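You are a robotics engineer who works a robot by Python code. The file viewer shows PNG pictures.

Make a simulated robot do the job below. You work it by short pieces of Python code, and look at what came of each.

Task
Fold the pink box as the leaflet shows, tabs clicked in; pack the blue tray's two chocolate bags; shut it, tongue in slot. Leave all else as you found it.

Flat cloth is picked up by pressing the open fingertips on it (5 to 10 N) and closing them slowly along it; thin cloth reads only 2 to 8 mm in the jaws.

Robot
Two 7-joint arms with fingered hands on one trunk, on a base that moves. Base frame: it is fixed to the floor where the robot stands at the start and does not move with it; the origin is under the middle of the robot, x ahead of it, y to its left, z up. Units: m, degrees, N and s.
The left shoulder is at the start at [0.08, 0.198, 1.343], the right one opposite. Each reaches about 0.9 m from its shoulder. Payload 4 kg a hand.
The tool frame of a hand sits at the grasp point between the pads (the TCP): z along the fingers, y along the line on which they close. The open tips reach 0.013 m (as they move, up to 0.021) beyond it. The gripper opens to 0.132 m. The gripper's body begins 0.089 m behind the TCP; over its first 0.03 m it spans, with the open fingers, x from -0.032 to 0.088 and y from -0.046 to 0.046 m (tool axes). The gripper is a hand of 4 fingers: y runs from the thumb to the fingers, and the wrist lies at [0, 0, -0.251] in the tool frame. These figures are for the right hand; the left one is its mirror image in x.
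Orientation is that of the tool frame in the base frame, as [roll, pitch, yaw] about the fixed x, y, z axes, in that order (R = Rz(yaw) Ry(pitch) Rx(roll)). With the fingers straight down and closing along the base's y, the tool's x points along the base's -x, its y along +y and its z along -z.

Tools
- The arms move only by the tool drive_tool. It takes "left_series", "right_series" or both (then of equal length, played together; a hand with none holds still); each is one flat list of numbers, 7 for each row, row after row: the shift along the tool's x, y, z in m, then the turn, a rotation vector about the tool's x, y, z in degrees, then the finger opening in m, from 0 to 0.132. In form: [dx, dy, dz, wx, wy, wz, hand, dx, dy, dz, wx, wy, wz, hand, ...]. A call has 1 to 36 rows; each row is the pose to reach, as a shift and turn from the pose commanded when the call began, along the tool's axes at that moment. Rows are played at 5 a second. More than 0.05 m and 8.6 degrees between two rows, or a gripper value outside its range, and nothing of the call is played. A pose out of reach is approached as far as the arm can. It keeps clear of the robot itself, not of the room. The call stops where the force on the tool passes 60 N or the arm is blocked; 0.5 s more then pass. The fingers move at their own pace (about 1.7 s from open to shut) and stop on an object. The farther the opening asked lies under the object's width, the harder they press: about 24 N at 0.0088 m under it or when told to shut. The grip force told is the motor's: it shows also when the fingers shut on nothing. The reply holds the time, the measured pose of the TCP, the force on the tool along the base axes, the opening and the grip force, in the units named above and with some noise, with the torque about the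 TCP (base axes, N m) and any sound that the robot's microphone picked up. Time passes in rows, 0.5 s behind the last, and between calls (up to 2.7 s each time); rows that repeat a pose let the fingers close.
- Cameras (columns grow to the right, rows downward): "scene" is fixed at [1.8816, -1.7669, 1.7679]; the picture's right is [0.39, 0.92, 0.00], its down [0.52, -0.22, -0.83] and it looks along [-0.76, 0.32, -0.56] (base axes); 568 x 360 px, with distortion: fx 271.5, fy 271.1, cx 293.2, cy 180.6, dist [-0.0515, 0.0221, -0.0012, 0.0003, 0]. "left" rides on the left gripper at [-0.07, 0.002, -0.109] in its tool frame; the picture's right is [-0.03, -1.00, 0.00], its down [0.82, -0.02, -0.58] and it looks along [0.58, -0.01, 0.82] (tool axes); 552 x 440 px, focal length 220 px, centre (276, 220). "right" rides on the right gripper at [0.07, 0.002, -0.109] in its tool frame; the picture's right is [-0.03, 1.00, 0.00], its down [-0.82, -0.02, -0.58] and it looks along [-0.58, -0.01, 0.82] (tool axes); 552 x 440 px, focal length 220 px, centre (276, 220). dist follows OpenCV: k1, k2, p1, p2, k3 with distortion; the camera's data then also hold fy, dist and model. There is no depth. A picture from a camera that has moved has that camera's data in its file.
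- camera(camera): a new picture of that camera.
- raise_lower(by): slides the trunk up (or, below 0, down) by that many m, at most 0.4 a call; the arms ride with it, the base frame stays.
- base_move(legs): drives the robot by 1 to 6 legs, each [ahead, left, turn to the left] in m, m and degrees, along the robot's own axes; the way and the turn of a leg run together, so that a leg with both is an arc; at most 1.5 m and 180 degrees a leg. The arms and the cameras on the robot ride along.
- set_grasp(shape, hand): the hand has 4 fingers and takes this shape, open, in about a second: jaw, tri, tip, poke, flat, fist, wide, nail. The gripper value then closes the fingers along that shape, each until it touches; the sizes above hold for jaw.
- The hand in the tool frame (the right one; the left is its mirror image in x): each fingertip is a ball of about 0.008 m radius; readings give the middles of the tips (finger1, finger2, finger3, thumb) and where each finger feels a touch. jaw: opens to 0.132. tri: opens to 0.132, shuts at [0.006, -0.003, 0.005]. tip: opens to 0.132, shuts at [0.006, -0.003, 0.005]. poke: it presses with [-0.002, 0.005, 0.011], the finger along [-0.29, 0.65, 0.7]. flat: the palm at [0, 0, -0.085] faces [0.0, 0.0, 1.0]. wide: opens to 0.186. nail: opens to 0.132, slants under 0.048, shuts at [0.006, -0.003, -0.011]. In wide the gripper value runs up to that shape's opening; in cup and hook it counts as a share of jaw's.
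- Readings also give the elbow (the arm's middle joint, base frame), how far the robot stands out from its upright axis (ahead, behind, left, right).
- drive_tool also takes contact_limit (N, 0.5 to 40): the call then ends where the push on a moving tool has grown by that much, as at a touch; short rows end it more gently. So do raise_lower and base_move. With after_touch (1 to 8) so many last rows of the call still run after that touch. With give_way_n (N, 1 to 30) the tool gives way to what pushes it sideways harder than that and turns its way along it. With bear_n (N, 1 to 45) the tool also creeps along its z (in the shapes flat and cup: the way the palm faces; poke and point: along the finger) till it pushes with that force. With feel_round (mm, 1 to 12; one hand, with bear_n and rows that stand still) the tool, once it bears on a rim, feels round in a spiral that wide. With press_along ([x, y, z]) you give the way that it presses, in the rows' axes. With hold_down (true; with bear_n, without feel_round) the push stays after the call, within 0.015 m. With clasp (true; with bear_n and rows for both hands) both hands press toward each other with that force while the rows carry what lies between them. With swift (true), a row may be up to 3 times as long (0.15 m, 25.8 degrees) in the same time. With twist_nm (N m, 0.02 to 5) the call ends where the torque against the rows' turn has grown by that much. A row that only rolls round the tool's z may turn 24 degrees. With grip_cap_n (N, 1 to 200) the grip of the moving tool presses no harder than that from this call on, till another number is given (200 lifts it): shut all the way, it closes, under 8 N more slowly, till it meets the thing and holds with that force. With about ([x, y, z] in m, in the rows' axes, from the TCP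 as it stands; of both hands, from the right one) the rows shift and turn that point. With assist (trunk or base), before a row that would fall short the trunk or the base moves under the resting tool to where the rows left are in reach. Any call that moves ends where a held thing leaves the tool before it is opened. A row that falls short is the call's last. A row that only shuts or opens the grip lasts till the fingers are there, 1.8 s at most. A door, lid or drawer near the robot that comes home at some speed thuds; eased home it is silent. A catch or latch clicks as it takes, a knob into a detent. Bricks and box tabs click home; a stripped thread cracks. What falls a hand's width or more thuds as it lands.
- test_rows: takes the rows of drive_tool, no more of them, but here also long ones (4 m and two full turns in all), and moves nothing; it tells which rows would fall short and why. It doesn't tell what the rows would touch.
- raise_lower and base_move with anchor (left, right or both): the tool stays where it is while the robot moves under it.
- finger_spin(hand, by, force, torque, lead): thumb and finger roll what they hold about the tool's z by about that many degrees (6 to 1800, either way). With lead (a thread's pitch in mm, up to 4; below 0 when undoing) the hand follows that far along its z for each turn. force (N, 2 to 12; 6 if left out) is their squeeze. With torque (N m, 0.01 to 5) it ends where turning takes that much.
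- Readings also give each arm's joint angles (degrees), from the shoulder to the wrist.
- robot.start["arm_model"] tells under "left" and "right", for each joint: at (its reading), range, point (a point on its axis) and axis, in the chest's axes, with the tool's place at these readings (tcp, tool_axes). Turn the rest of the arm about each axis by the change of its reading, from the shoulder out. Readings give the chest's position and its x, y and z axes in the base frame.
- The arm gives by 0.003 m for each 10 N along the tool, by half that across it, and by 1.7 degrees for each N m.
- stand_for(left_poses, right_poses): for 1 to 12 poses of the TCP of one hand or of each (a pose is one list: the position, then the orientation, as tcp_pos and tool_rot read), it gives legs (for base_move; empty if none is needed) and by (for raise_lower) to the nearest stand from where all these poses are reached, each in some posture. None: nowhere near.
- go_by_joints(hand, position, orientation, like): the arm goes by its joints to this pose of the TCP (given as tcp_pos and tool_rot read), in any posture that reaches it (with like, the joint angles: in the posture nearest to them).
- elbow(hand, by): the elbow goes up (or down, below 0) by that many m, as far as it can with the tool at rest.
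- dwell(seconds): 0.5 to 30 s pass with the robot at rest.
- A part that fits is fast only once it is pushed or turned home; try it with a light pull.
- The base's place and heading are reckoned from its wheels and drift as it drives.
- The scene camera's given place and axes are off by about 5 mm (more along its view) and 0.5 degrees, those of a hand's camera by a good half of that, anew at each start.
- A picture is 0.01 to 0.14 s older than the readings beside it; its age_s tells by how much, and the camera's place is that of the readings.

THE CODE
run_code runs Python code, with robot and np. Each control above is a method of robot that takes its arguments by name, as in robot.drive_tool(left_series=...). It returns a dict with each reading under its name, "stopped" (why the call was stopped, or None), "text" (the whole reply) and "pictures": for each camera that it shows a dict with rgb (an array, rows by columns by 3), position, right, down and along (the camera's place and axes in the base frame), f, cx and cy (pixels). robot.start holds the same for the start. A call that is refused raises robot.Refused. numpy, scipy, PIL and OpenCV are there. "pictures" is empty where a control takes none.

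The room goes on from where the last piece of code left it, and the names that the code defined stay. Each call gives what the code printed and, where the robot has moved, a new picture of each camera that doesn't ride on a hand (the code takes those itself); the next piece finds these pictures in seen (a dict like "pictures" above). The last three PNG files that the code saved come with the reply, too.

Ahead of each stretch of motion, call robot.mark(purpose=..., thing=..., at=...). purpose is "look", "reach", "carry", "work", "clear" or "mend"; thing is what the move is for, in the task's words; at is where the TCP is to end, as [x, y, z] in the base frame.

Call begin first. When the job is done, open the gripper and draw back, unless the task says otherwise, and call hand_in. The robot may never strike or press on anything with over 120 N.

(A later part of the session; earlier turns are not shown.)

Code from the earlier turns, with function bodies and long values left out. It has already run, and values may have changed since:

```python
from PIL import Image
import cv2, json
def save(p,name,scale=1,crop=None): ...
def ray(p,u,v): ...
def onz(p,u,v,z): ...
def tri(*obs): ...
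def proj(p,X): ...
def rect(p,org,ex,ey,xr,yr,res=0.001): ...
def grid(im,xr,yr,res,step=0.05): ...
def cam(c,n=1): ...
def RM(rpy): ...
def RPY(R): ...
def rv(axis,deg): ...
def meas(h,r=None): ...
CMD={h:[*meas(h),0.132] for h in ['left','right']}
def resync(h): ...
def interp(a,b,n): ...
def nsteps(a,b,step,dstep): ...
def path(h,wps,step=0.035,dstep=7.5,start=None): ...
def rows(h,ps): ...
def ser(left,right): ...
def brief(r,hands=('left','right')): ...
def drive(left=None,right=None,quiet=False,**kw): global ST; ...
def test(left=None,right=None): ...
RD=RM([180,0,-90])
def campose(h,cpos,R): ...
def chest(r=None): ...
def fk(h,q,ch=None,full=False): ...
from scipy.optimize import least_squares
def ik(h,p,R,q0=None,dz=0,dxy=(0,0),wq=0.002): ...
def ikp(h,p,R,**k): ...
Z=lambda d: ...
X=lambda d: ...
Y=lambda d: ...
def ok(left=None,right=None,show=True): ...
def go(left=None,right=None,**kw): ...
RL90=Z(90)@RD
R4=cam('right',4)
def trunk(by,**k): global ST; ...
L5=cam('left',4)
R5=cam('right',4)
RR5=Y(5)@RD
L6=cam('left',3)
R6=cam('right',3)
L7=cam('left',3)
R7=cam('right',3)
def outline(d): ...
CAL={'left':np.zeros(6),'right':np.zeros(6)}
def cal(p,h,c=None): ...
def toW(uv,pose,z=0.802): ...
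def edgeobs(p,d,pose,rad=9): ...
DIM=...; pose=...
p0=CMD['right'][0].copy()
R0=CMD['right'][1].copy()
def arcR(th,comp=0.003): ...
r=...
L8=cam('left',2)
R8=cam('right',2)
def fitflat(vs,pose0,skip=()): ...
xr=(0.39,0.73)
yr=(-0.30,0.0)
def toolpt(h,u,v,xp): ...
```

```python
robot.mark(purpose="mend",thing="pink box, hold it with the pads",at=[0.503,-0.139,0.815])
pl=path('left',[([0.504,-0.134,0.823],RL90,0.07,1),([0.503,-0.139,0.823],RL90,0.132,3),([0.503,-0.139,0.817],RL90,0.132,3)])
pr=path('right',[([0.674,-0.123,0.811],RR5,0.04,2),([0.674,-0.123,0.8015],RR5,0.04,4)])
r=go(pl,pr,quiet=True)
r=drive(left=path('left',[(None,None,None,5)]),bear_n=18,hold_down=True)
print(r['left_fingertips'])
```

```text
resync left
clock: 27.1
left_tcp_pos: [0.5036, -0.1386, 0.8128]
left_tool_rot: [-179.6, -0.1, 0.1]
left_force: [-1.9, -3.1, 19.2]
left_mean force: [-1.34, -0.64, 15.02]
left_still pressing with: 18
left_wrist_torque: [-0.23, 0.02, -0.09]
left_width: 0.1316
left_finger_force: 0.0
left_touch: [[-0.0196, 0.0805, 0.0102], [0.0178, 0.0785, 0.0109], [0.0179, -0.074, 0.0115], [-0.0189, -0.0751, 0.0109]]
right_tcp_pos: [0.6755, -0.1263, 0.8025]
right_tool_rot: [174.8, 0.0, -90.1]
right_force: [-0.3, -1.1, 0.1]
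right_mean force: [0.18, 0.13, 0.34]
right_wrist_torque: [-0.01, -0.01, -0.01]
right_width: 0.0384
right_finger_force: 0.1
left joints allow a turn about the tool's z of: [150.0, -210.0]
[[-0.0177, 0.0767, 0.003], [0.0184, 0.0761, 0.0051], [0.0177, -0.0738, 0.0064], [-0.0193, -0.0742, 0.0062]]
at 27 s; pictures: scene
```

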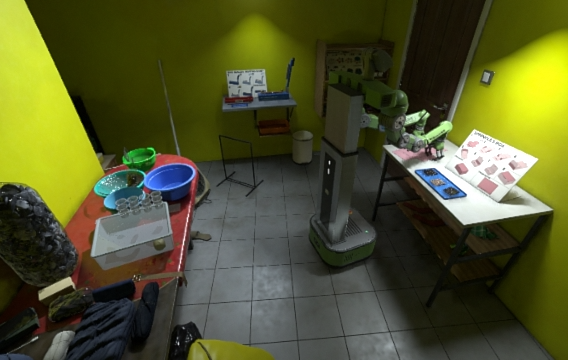

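```python
robot.mark(purpose="work",thing="pink box, right side wall",at=[0.662,-0.124,0.80])
resync('right');CMD['right'][1]=RR5.copy()
p=CMD['right'][0].copy()
r=drive(right=path('right',[(p,RR5,None,3),([0.659,-0.124,p[2]],RR5,None,6),(None,None,None,2)]),bear_n=4,press_along=list(RR5.T@np.array([0,0,-1.])))
print(r['right_fingertips'])
L9=cam('left',2);R9=cam('right',4)
print(fitflat([('left',L9)],[0.55,-0.139,0.009]),fitflat([('right',R9)],[0.55,-0.139,0.009]))
save(R9,'r.png',10,(170,155,270,275));save(L9,'l.png',5,(180,270,380,380))
```

```text
resync right
clock: 29.9
left_tcp_pos: [0.5031, -0.1389, 0.8133]
left_tool_rot: [180.0, 0.3, 0.1]
left_force: [-6.2, -2.3, 17.7]
left_mean force: [-5.24, -1.69, 19.36]
left_still pressing with: 18
left_wrist_torque: [-0.4, 0.05, -0.12]
left_width: 0.1314
left_finger_force: 0.0
left_touch: [[-0.0181, 0.078, 0.0106], [0.0184, 0.077, 0.0108], [0.0179, -0.0747, 0.0113], [-0.0189, -0.0744, 0.0119]]
right_tcp_pos: [0.664, -0.1223, 0.8008]
right_tool_rot: [175.3, 0.1, -90.0]
right_force: [13.9, -0.3, 3.9]
right_mean force: [12.9, -1.96, 4.49]
right_wrist_torque: [-0.09, -0.12, 0.19]
right_width: 0.0448
right_finger_force: 0.1
right_touch: [-, -, [-0.0153, -0.025, -0.0011], [0.0222, -0.027, -0.0016]]
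right joints allow a turn about the tool's z of: [120.0, -230.0]
[[0.0181, 0.0273, -0.0104], [-0.0177, 0.0286, -0.0112], [-0.018, -0.0291, -0.0106], [0.0188, -0.031, -0.0102]]
(array([ 0.5484, -0.1398,  0.0211]), 55, np.float64(0.8808243826645447)) (array([ 0.5485, -0.1387,  0.0196]), 36, np.float64(0.2686003954504509))
at 30 s; pictures: scene, r.png, l.png
```

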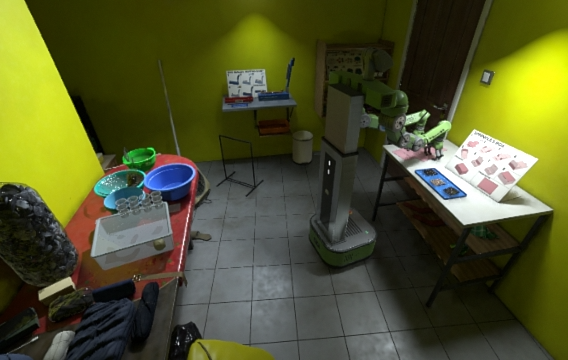

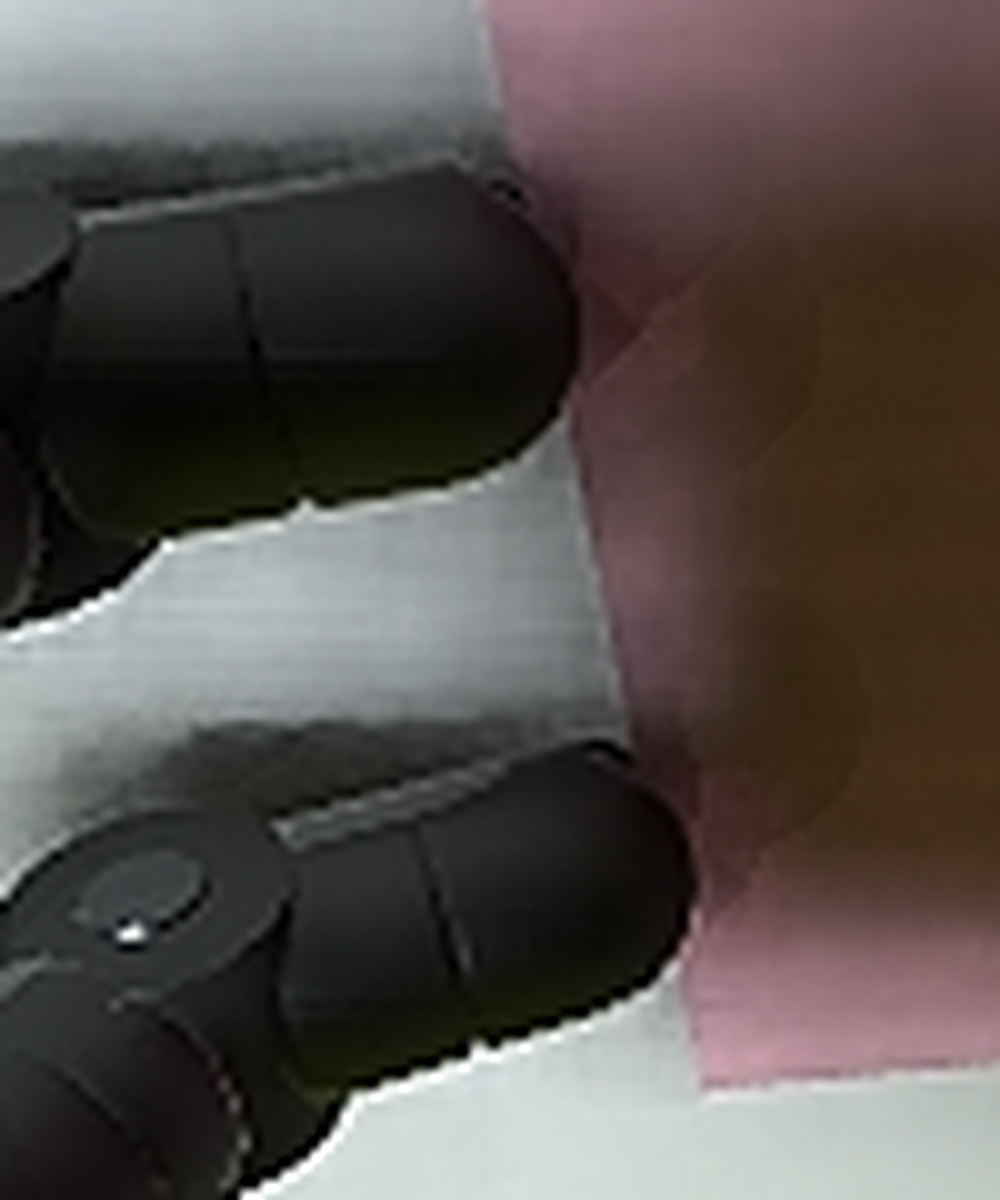

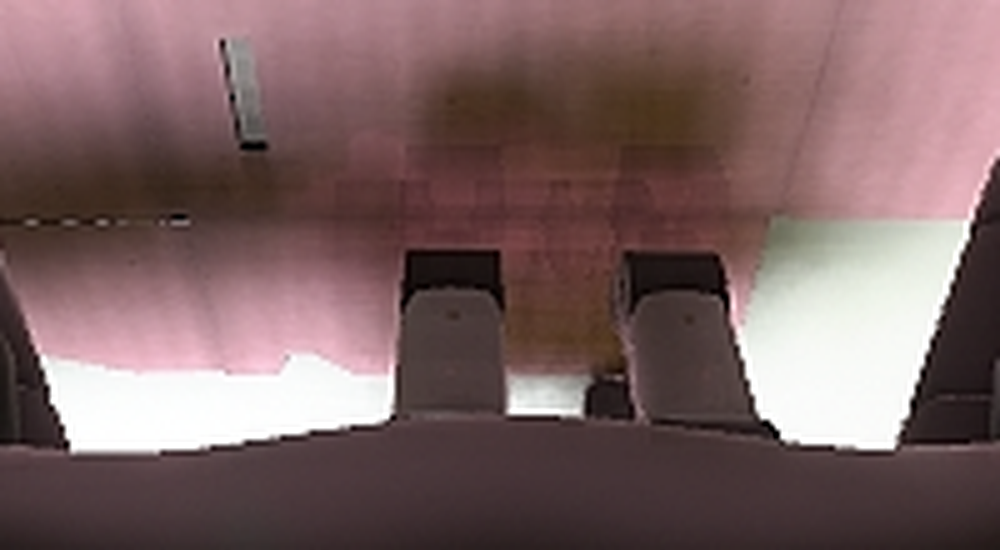

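```python
p0=CMD['right'][0].copy();R0=CMD['right'][1].copy()
def arcR(th,comp):
    t=np.radians(th);Rr=0.061
    return p0+np.array([Rr*(np.cos(t)-1)-comp*np.cos(t)+0.0075,0,Rr*np.sin(t)-comp*np.sin(t)+0.0013])
r=drive(right=path('right',[(arcR(t,c),R0,None,1) for t,c in [(1,0.0075),(3,0.0075),(6,0.0075),(10,0.007),(15,0.0065),(20,0.006),(25,0.0055)]]))
print(r['right_fingertips'])
L10=cam('left',2);R10=cam('right',2);save(L10,'l.png',5,(180,270,380,380));save(R10,'r.png',2)
```

```text
clock: 31.8
left_tcp_pos: [0.5037, -0.1378, 0.8146]
left_tool_rot: [179.9, 0.1, 0.0]
left_force: [-5.9, 0.0, 17.5]
left_still pressing with: 18
left_wrist_torque: [-0.49, -0.09, -0.07]
left_width: 0.1317
left_finger_force: 0.1
left_touch: [[-0.0181, 0.0769, 0.0117], [0.0187, 0.0779, 0.0121], [0.0178, -0.0735, 0.0115], [-0.0175, -0.0733, 0.0123]]
right_tcp_pos: [0.6603, -0.121, 0.8264]
right_tool_rot: [175.0, 0.2, -89.5]
right_force: [11.9, 2.9, 4.4]
right_wrist_torque: [-0.11, -0.1, 0.32]
right_width: 0.0388
right_finger_force: 0.0
right_touch: [-, -, -, [0.0219, -0.0202, -0.0059]]
right joints allow a turn about the tool's z of: [120.0, -230.0]
[[0.0181, 0.0273, -0.0104], [-0.0177, 0.0286, -0.0112], [-0.018, -0.0257, -0.0109], [0.0193, -0.0257, -0.0134]]
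at 32 s; pictures: scene, l.png, r.png
```

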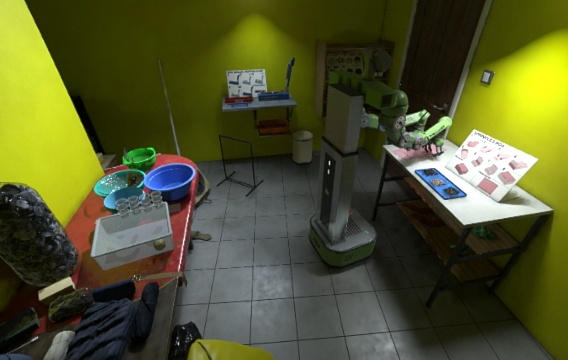

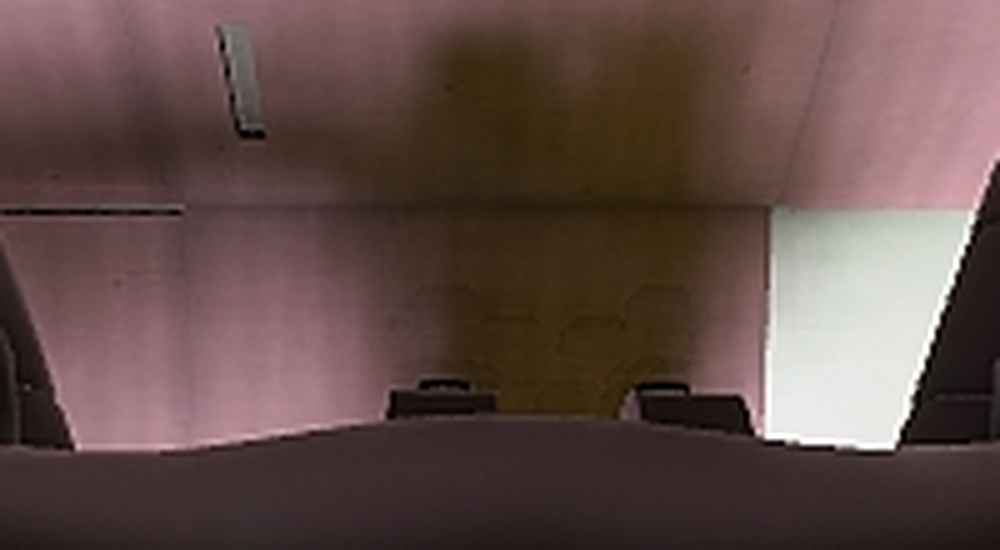

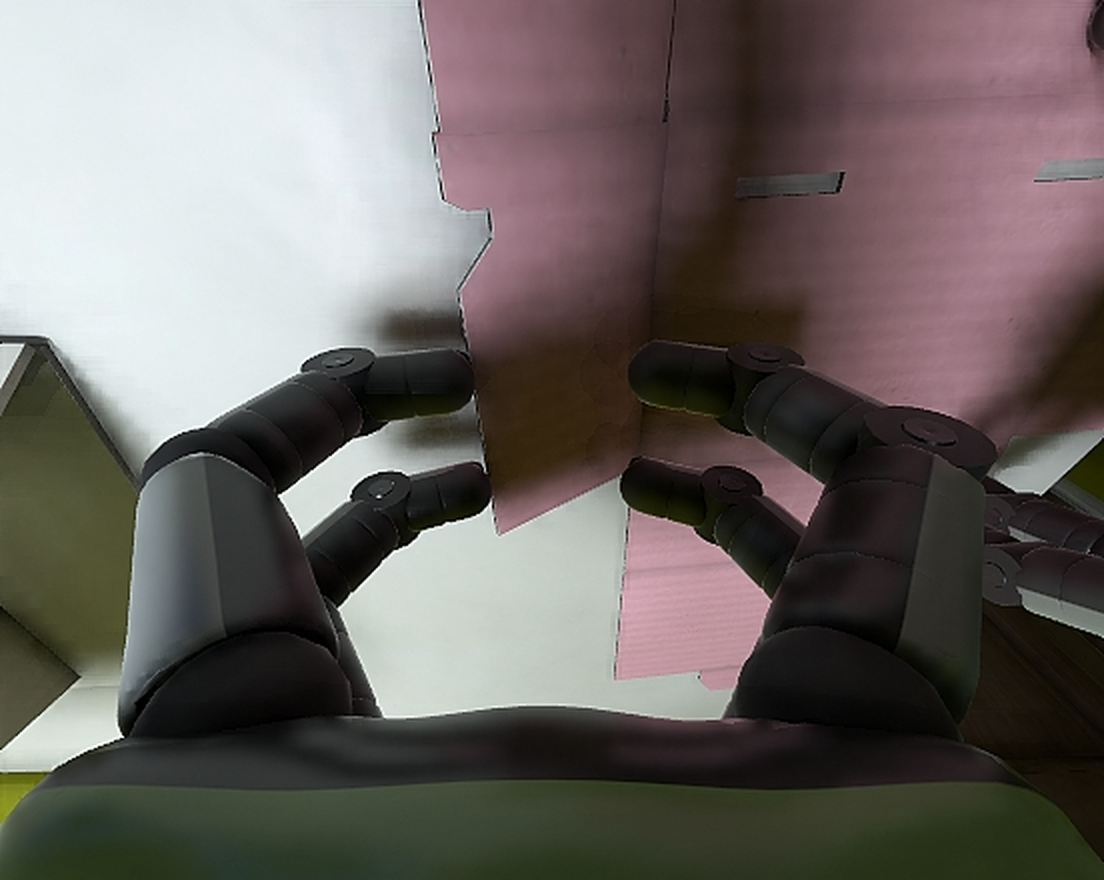

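```python
CMD['right'][0]=np.array([0.6558,-0.124,0.8243]);CMD['right'][1]=RR5.copy()
NK=np.array([0,-0.0212,-0.005])
def nookR(th,comp,tilt,cx=0.628,y=-0.124):
    t=np.radians(th);R=Y(tilt)@RD
    return np.array([cx+(0.061-comp)*np.cos(t),y,0.801+(0.061-comp)*np.sin(t)])-R@NK,R
print(nookR(28,0.0048,5)[0])
pr=path('right',[(*nookR(t,c,ti),None,1) for t,c,ti in [(35,.0045,7),(43,.004,10),(51,.004,13),(59,.0035,16),(67,.003,19),(75,.003,22),(83,.003,24),(90,.003,25)]])
r=go(None,pr)
print(r['right_fingertips'],r['right_joint angles'])
L11=cam('left',2);R11=cam('right',2);save(L11,'l.png',2);save(R11,'r.png',2);save(seen['scene'] if False else cam('scene',3),'s.png',8,(380,90,480,180))
```

```text
[ 0.6561 -0.124   0.8243]
clock: 33.9
left_tcp_pos: [0.5038, -0.1373, 0.8143]
left_tool_rot: [-180.0, 0.0, 0.0]
left_force: [-2.8, 2.4, 17.8]
left_still pressing with: 18
left_wrist_torque: [-0.51, 0.13, -0.13]
left_width: 0.1316
left_finger_force: 0.1
left_touch: [[-0.0181, 0.0793, 0.0101], [0.0177, 0.0768, 0.0111], [0.0183, -0.0736, 0.0121], [-0.019, -0.0739, 0.0126]]
right_tcp_pos: [0.605, -0.1217, 0.8678]
right_tool_rot: [155.2, 0.1, -90.0]
right_force: [1.5, 0.5, 7.8]
right_wrist_torque: [-0.19, -0.16, 0.02]
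right_width: 0.0399
right_finger_force: 0.0
right_touch: [-, -, -, [0.0235, -0.0218, -0.0037]]
right joints allow a turn about the tool's z of: [120.0, -230.0]
[[0.0181, 0.0273, -0.0104], [-0.0177, 0.0286, -0.0112], [-0.0186, -0.0278, -0.0104], [0.0198, -0.0266, -0.0109]] [-5.5, 35.9, 20.6, 55.8, 153.6, 137.7, 52.5]
at 34 s; pictures: scene, l.png, r.png, s.png
```

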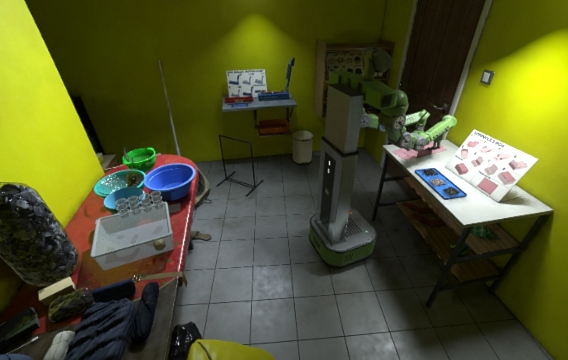

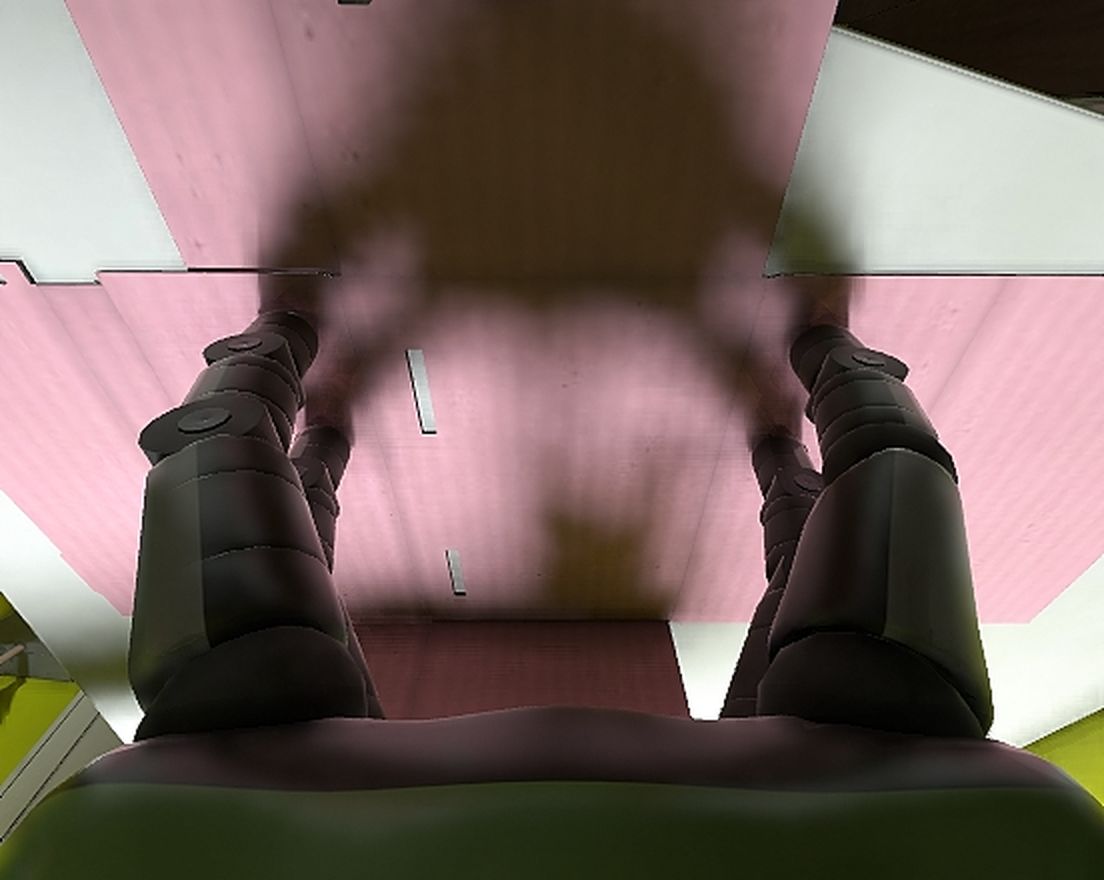

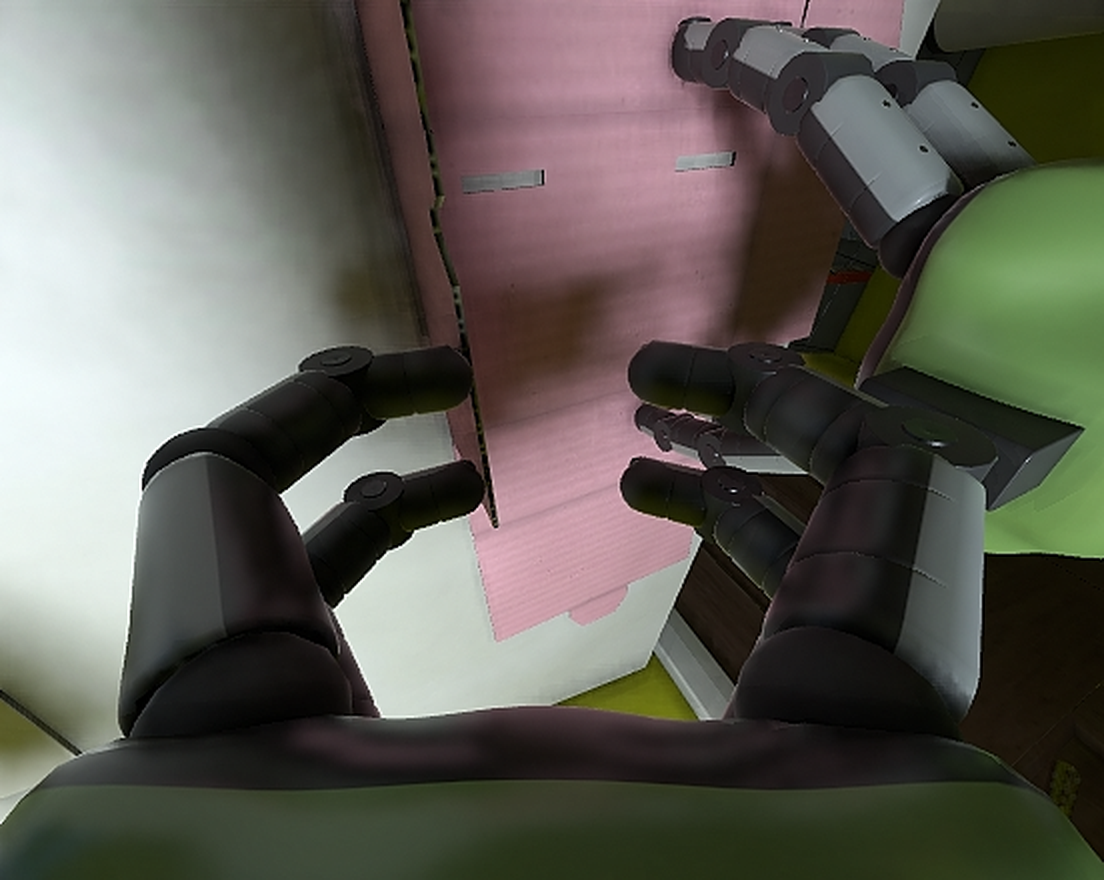

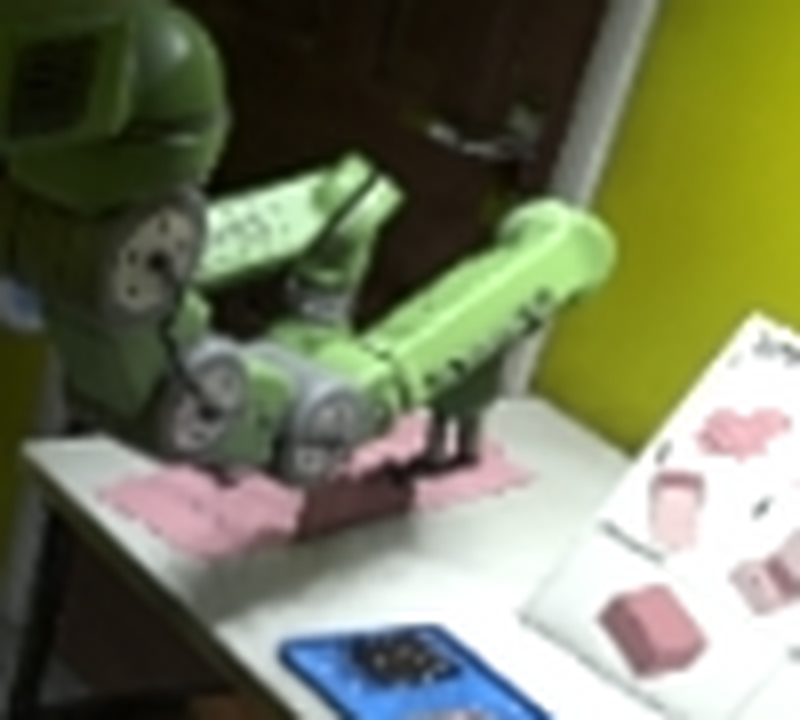

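```python
pr=path('right',[(*nookR(t,c,ti),None,1) for t,c,ti in [(97,.002,28),(104,.0015,30),(110,.0015,31),(110,.0015,31)]])
r=go(None,pr)
R12=cam('right',2);save(R12,'r.png',2)
```

```text
clock: 36.0
left_tcp_pos: [0.5025, -0.137, 0.8124]
left_tool_rot: [179.9, -0.3, 0.1]
left_force: [-2.9, 1.9, 17.5]
left_still pressing with: 18
left_wrist_torque: [-0.42, -0.17, -0.07]
left_width: 0.1304
left_finger_force: 0.0
left_touch: [[-0.0188, 0.0762, 0.011], [0.0171, 0.078, 0.0108], [0.0184, -0.0746, 0.0112], [-0.019, -0.0753, 0.0109]]
right_tcp_pos: [0.5861, -0.1216, 0.8628]
right_tool_rot: [148.8, -0.2, -90.0]
right_force: [0.9, 0.6, 0.5]
right_wrist_torque: [-0.01, -0.02, 0.01]
right_width: 0.0402
right_finger_force: 0.0
right_touch: [-, -, -, [0.023, -0.0205, -0.0039]]
right joints allow a turn about the tool's z of: [110.0, -230.0]
at 36 s; pictures: scene, r.png
```

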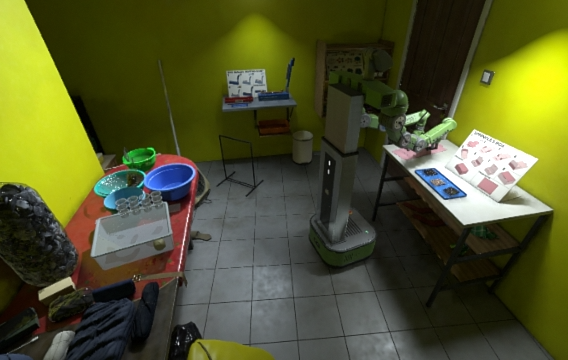

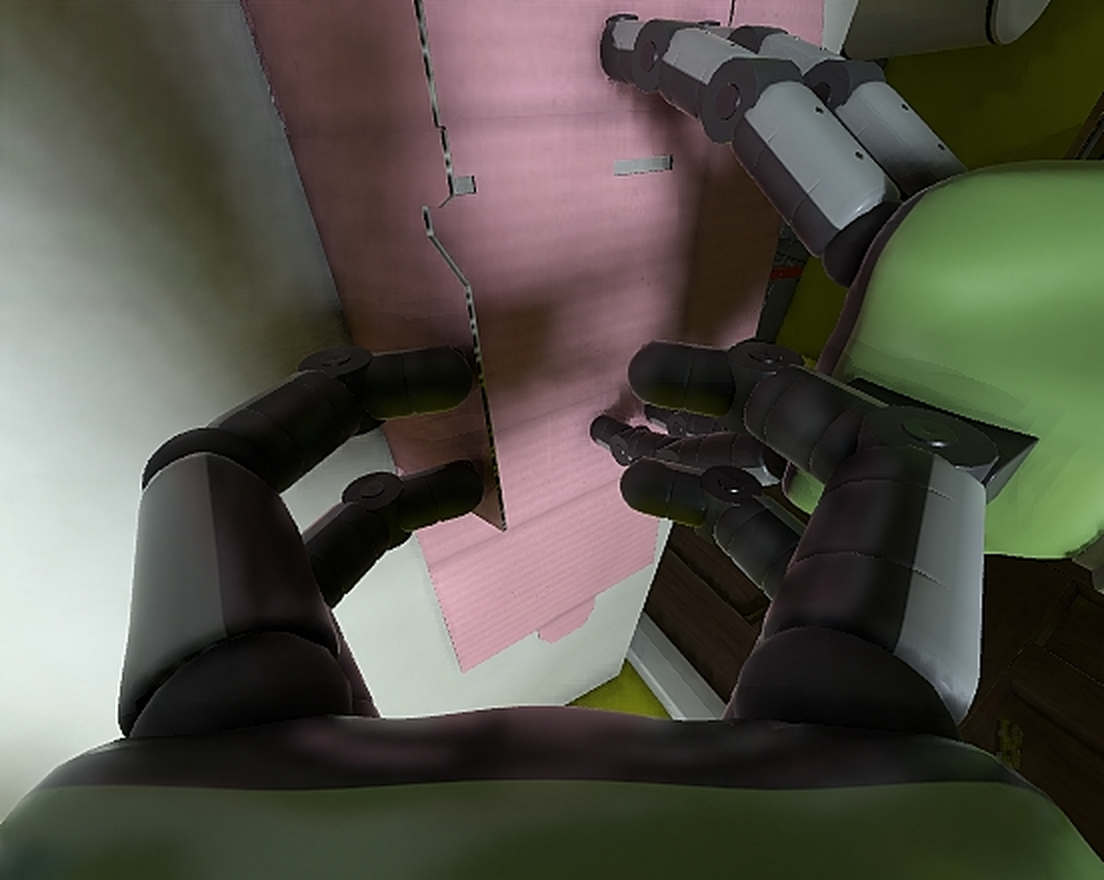

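```python
def boxmodel(pose,A,z=0.8015,tilt=None):
    d=DIM;w,e=d['W']/2,d['D']/2;g=lambda k:A.get(k,0.)
    def H(pt,ax,deg):
        T=np.eye(4);R=rv(ax,deg) if deg else np.eye(3);pt=np.array([*pt,0.]);T[:3,:3]=R;T[:3,3]=pt-R@pt;return T
    T0=np.eye(4);T0[:3,:3]=Z(np.degrees(pose[2])) if pose[2] else np.eye(3);T0[:3,3]=[pose[0],pose[1],z]
    if tilt is not None: T0[:3,:3]=T0[:3,:3]@tilt
    out={};Ts={}
    def add(n,T,poly): out[n]=(np.c_[np.array(poly),np.zeros(len(poly)),np.ones(len(poly))]@T.T)[:,:3];Ts[n]=T
    add('floor',T0,[(-w,-e),(w,-e),(w,e),(-w,e)])
    for s,n in ((1,'R'),(-1,'L')):
        T=T0@H((s*w,0),[0,-s,0],g(n));h=w+d['Hs']
        add(n,T,[(s*x,y) for x,y in [(w,e),(h,e),(h,-0.0265),(h-0.0095,-0.036),(h-0.0095,-0.042),(h-0.003,-0.042),(h,-0.045),(h,-e+0.001),(w,-e+0.001)]])
        add('e'+n,T@H((0,-e+0.001),[-1,0,0],g('e'+n)),[(s*x,y) for x,y in [(w+0.002,-e+0.001),(h-0.001,-e+0.001),(h-0.001,-e-0.018),(h-0.009,-e-0.038),(w+0.002,-e-0.038)]])
        add('s'+n,T0,[(s*x,y) for x,y in [(0.029,-0.0425),(0.059,-0.0425),(0.059,-0.0375),(0.029,-0.0375)]])
    y1=-e-d['Hf'];y2=y1-d['Rm'];y3=y2-d['Hi']
    T=T0@H((0,-e),[-1,0,0],g('F'));add('F',T,[(-w,-e),(w,-e),(w,y1),(-w,y1)])
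    T=T@H((0,y1),[-1,0,0],g('M'));add('M',T,[(-.0765,y1),(.0765,y1),(.0765,y2),(-.0765,y2)]);add('slot',T,[(-.027,y1-0.0052),(.027,y1-0.0052),(.027,y1-0.0102),(-.027,y1-0.0102)])
    T=T@H((0,y2),[-1,0,0],g('I'));hp=[(.082,y2-0.001),(.082,y2-0.007),(.0765,y2-0.007),(.074,y3),(.057,y3),(.056,y3-0.002),(.031,y3-0.002),(.030,y3)]
    add('I',T,hp+[(-x,y) for x,y in hp[::-1]])
    y1=e+d['Hb'];y2=y1+d['Ld'];y3=y2+d['T'];wl=d['Wl']/2
    T=T0@H((0,e),[1,0,0],g('B'));add('B',T,[(-wl,e),(wl,e),(wl,y1),(-wl,y1)])
    T=T@H((0,y1),[1,0,0],g('D'));add('D',T,[(-wl,y1),(wl,y1),(wl,y2),(-wl,y2)])
    T=T@H((0,y2),[1,0,0],g('T'));add('T',T,[(-.024,y2),(.024,y2),(.024,y2+0.012),(.014,y3),(-.014,y3),(-.024,y2+0.012)])
    boxmodel.T=Ts
    return out
def overlay(p,h,pose,A,scale=2,crop=None,only=None,**k):
    q=cal(p,h) if h in CAL else p
    im=cv2.resize(p['rgb'],None,fx=scale,fy=scale,interpolation=cv2.INTER_CUBIC)
    for n,poly in boxmodel(pose,A,**k).items():
        if only and n not in only: continue
        for a,b in zip(poly,np.roll(poly,-1,0)):
            pts=a+(b-a)*np.linspace(0,1,max(2,int(np.linalg.norm(b-a)/0.003)))[:,None]
            pts=pts[(pts-q['position'])@q['along']>0.01]
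            if len(pts)==0: continue
            for u in (proj(q,pts)+0.5)*scale-0.5:
                if abs(u).max()<1e4: cv2.circle(im,(int(round(u[0])),int(round(u[1]))),1,(0,255,255),-1)
    if crop: im=im[crop[1]*scale:crop[3]*scale,crop[0]*scale:crop[2]*scale]
    return im
def fitpts(obs,pose,A,free,fitpose=False):
    # obs: (picture, hand, panel, vertex, u, v) with u,v in the 2x picture
    def f(x):
        a=dict(A);a.update(zip(free,x[:len(free)]));pz=np.array(pose)+(x[len(free):]*[.001,.001,.01] if fitpose else 0)
        m=boxmodel(pz,a)
        return np.concatenate([proj(cal(p,h) if h in CAL else p,m[n][i])[0]-(np.array([u,v])/2-0.25) for p,h,n,i,u,v in obs])
    s=least_squares(f,np.r_[[A.get(k,0.)+0.01 for k in free],np.zeros(3 if fitpose else 0)])
    a=dict(A);a.update(zip(free,np.round(s.x[:len(free)],1)))
    return a,np.array(pose)+(s.x[len(free):]*[.001,.001,.01] if fitpose else 0),np.round(s.fun,1)
pose=np.array([0.5475,-0.1385,0.02])
print(fitpts([(R12,'right','R',1,505,529),(R12,'right','R',2,467,287),(R12,'right','D',2,653,561),(R12,'right','D',2,463,672)][:2],pose,{'R':110},['R']))
pr=path('right',[(*nookR(t,c,ti),None,1) for t,c,ti in [(100,.0015,28),(88,.0015,24),(76,.0015,20),(68,.0015,17)]])
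r=go(None,pr)
R13=cam('right',2);Image.fromarray(overlay(R13,'right',pose,{'R':90})).save('r.png')
```

```text
({'R': np.float64(113.8)}, array([ 0.5475, -0.1385,  0.02  ]), array([-1.2, -0.7, -2. , -6.4]))
clock: 37.3
left_tcp_pos: [0.5026, -0.1368, 0.8125]
left_tool_rot: [180.0, -0.3, 0.0]
left_force: [-2.2, 2.6, 18.2]
left_still pressing with: 18
left_wrist_torque: [-0.49, -0.06, -0.04]
left_width: 0.1308
left_finger_force: 0.1
left_touch: [[-0.0202, 0.0783, 0.0111], [0.0182, 0.0774, 0.0116], [0.0175, -0.0743, 0.0113], [-0.0184, -0.0751, 0.0113]]
right_tcp_pos: [0.6296, -0.1214, 0.8558]
right_tool_rot: [162.8, -0.1, -90.1]
right_force: [-0.1, 0.1, 0.7]
right_wrist_torque: [0.01, 0.02, 0.03]
right_width: 0.0398
right_finger_force: 0.0
right joints allow a turn about the tool's z of: [120.0, -230.0]
at 37 s; pictures: scene, r.png
```

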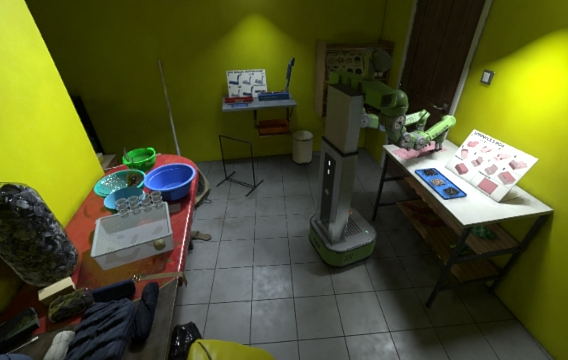

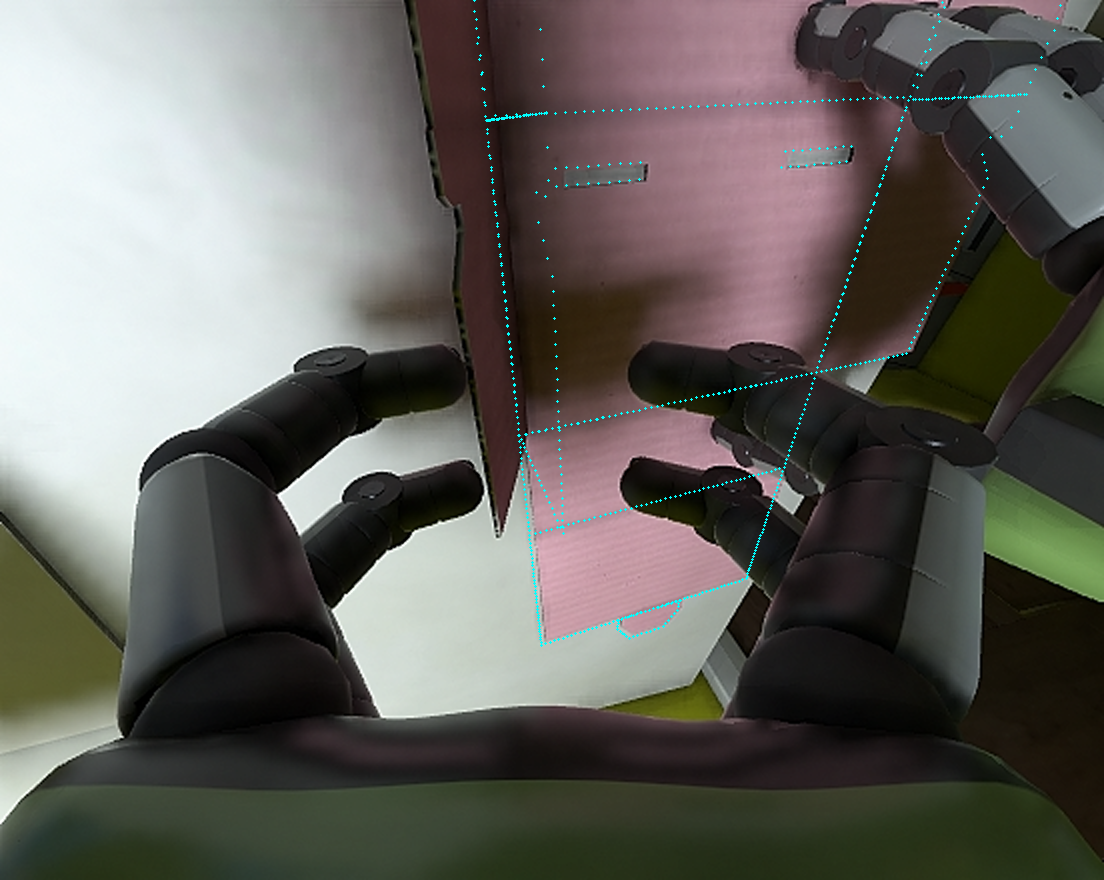

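```python
pr=path('right',[(*nookR(t,c,ti),None,1) for t,c,ti in [(58,.0,15),(48,-.003,13),(40,-.008,12)]])
r=go(None,pr)
R14=cam('right',2);Image.fromarray(overlay(R14,'right',pose,{'R':60})).save('r.png')
L14=cam('left',2);Image.fromarray(overlay(L14,'left',pose,{'R':60})).save('l.png')
```

```text
clock: 38.4
left_tcp_pos: [0.5026, -0.137, 0.8126]
left_tool_rot: [-179.8, -0.1, 0.1]
left_force: [-1.4, 1.9, 19.1]
left_still pressing with: 18
left_wrist_torque: [-0.34, -0.01, -0.06]
left_width: 0.1319
left_finger_force: 0.1
left_touch: [[-0.0193, 0.0781, 0.0104], [0.018, 0.0781, 0.0112], [0.0181, -0.0741, 0.0107], [-0.0177, -0.0731, 0.0109]]
right_tcp_pos: [0.6588, -0.1234, 0.8437]
right_tool_rot: [167.8, 0.1, -90.0]
right_force: [-0.2, 0.3, -0.4]
right_wrist_torque: [0.0, 0.05, 0.01]
right_width: 0.0398
right_finger_force: 0.0
right joints allow a turn about the tool's z of: [130.0, -230.0]
at 38 s; pictures: scene, r.png, l.png
```

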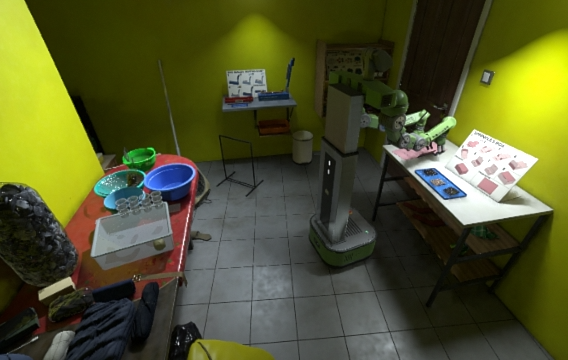

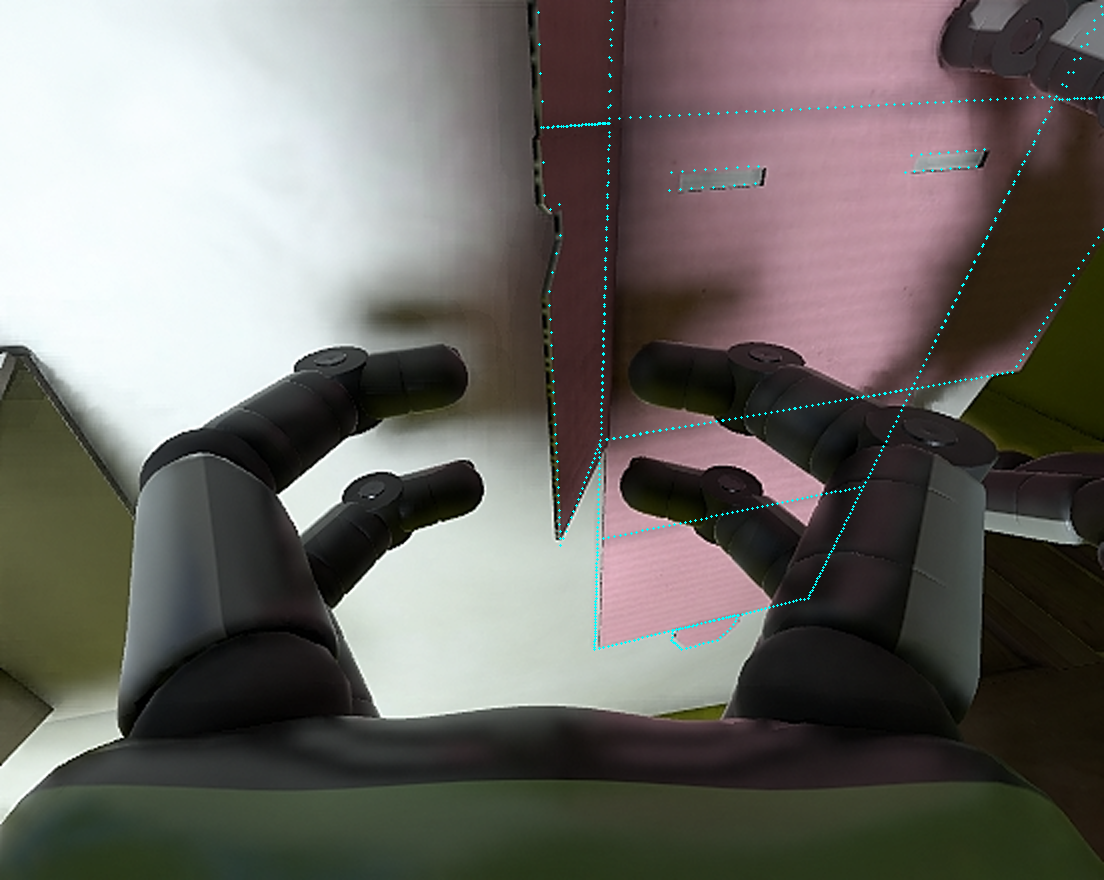

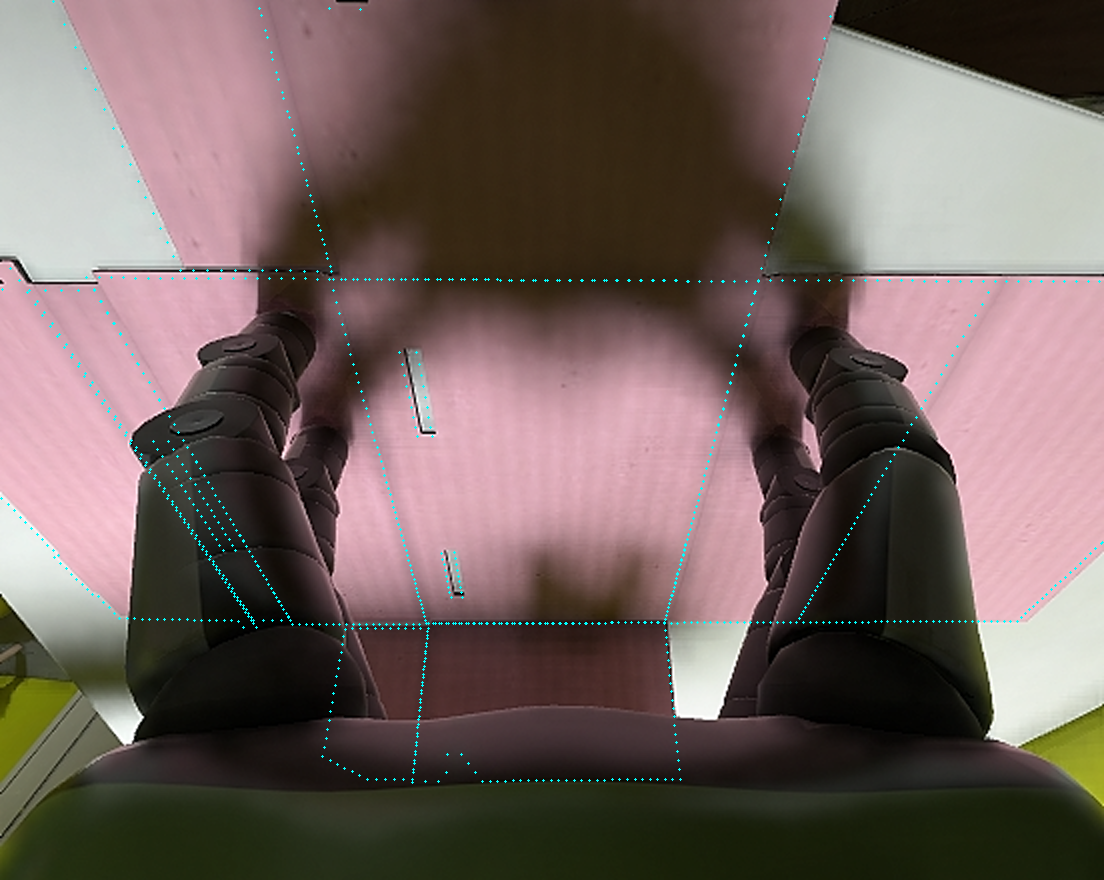

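```python
RT=Y(10)@RL90
def pushR(th,r=0.045,R=RT,cx=0.627,y=-0.135):
    t=np.radians(th);ball=np.array([cx+r*np.cos(t)+0.0095*np.sin(t),y,0.8015+r*np.sin(t)-0.0095*np.cos(t)])
    return ball-R@np.array([-0.018,0,0.005]),R
robot.mark(purpose="work",thing="pink box, crease the right side wall",at=list(pushR(150)[0]))
pr=path('right',[([0.662,-0.124,0.878],Z(8)@Y(11)@RD,0.04,2),([0.70,-0.133,0.885],Y(10)@Z(70)@RD,0.06,8),(pushR(45)[0]+[0.008,0,0.008],RT,0.06,3)]+[(*pushR(t),0.06,1) for t in (55,70,85,100,112,124)])
r=go(None,pr)
R15=cam('right',1)
r=go(None,path('right',[(*pushR(t),0.06,1) for t in (131,138,144,150)]),contact_limit=5)
R16=cam('right',2);Image.fromarray(overlay(R16,'right',pose,{'R':150})).save('r.png')
L16=cam('left',2);Image.fromarray(overlay(L16,'left',pose,{'R':150})).save('l.png')
```

```text
clock: 42.7
left_tcp_pos: [0.5028, -0.137, 0.8129]
left_tool_rot: [-179.8, -0.1, 0.2]
left_force: [-2.8, 0.6, 19.3]
left_still pressing with: 18
left_wrist_torque: [-0.36, 0.0, -0.06]
left_width: 0.1319
left_finger_force: 0.0
left_touch: [[-0.0186, 0.079, 0.0107], [0.0183, 0.0782, 0.011], [0.0178, -0.0734, 0.012], [-0.018, -0.0741, 0.0119]]
right_tcp_pos: [0.6283, -0.1329, 0.8454]
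right_tool_rot: [179.9, 10.0, 0.2]
right_force: [1.1, 0.9, 0.9]
right_wrist_torque: [-0.01, 0.0, 0.04]
right_width: 0.0598
right_finger_force: 0.0
right_touch: [-, [-0.0227, 0.036, 0.006], -, -]
right joints allow a turn about the tool's z of: [220.0, -140.0]
resync right
clock: 44.4
left_tcp_pos: [0.5029, -0.1371, 0.8127]
left_tool_rot: [-179.9, -0.1, 0.1]
left_force: [-2.2, 1.0, 17.9]
left_still pressing with: 18
left_wrist_torque: [-0.41, -0.02, -0.08]
left_width: 0.1319
left_finger_force: 0.0
left_touch: [[-0.0192, 0.078, 0.0112], [0.018, 0.0776, 0.011], [0.0179, -0.0735, 0.0113], [-0.019, -0.0744, 0.0109]]
right_tcp_pos: [0.6131, -0.1331, 0.8349]
right_tool_rot: [179.6, 10.2, 0.1]
right_force: [2.2, -0.8, 2.2]
right_wrist_torque: [-0.06, 0.03, 0.09]
right_width: 0.0601
right_finger_force: 0.0
right_touch: [-, [-0.0232, 0.0369, 0.0074], -, -]
right joints allow a turn about the tool's z of: [210.0, -140.0]
stopped in row 4 (right hand): the force on the tool changed by as much as was asked; the commanded pose now lies on the row's line, as far along as the tool got
at 44 s; pictures: scene, r.png, l.png
```

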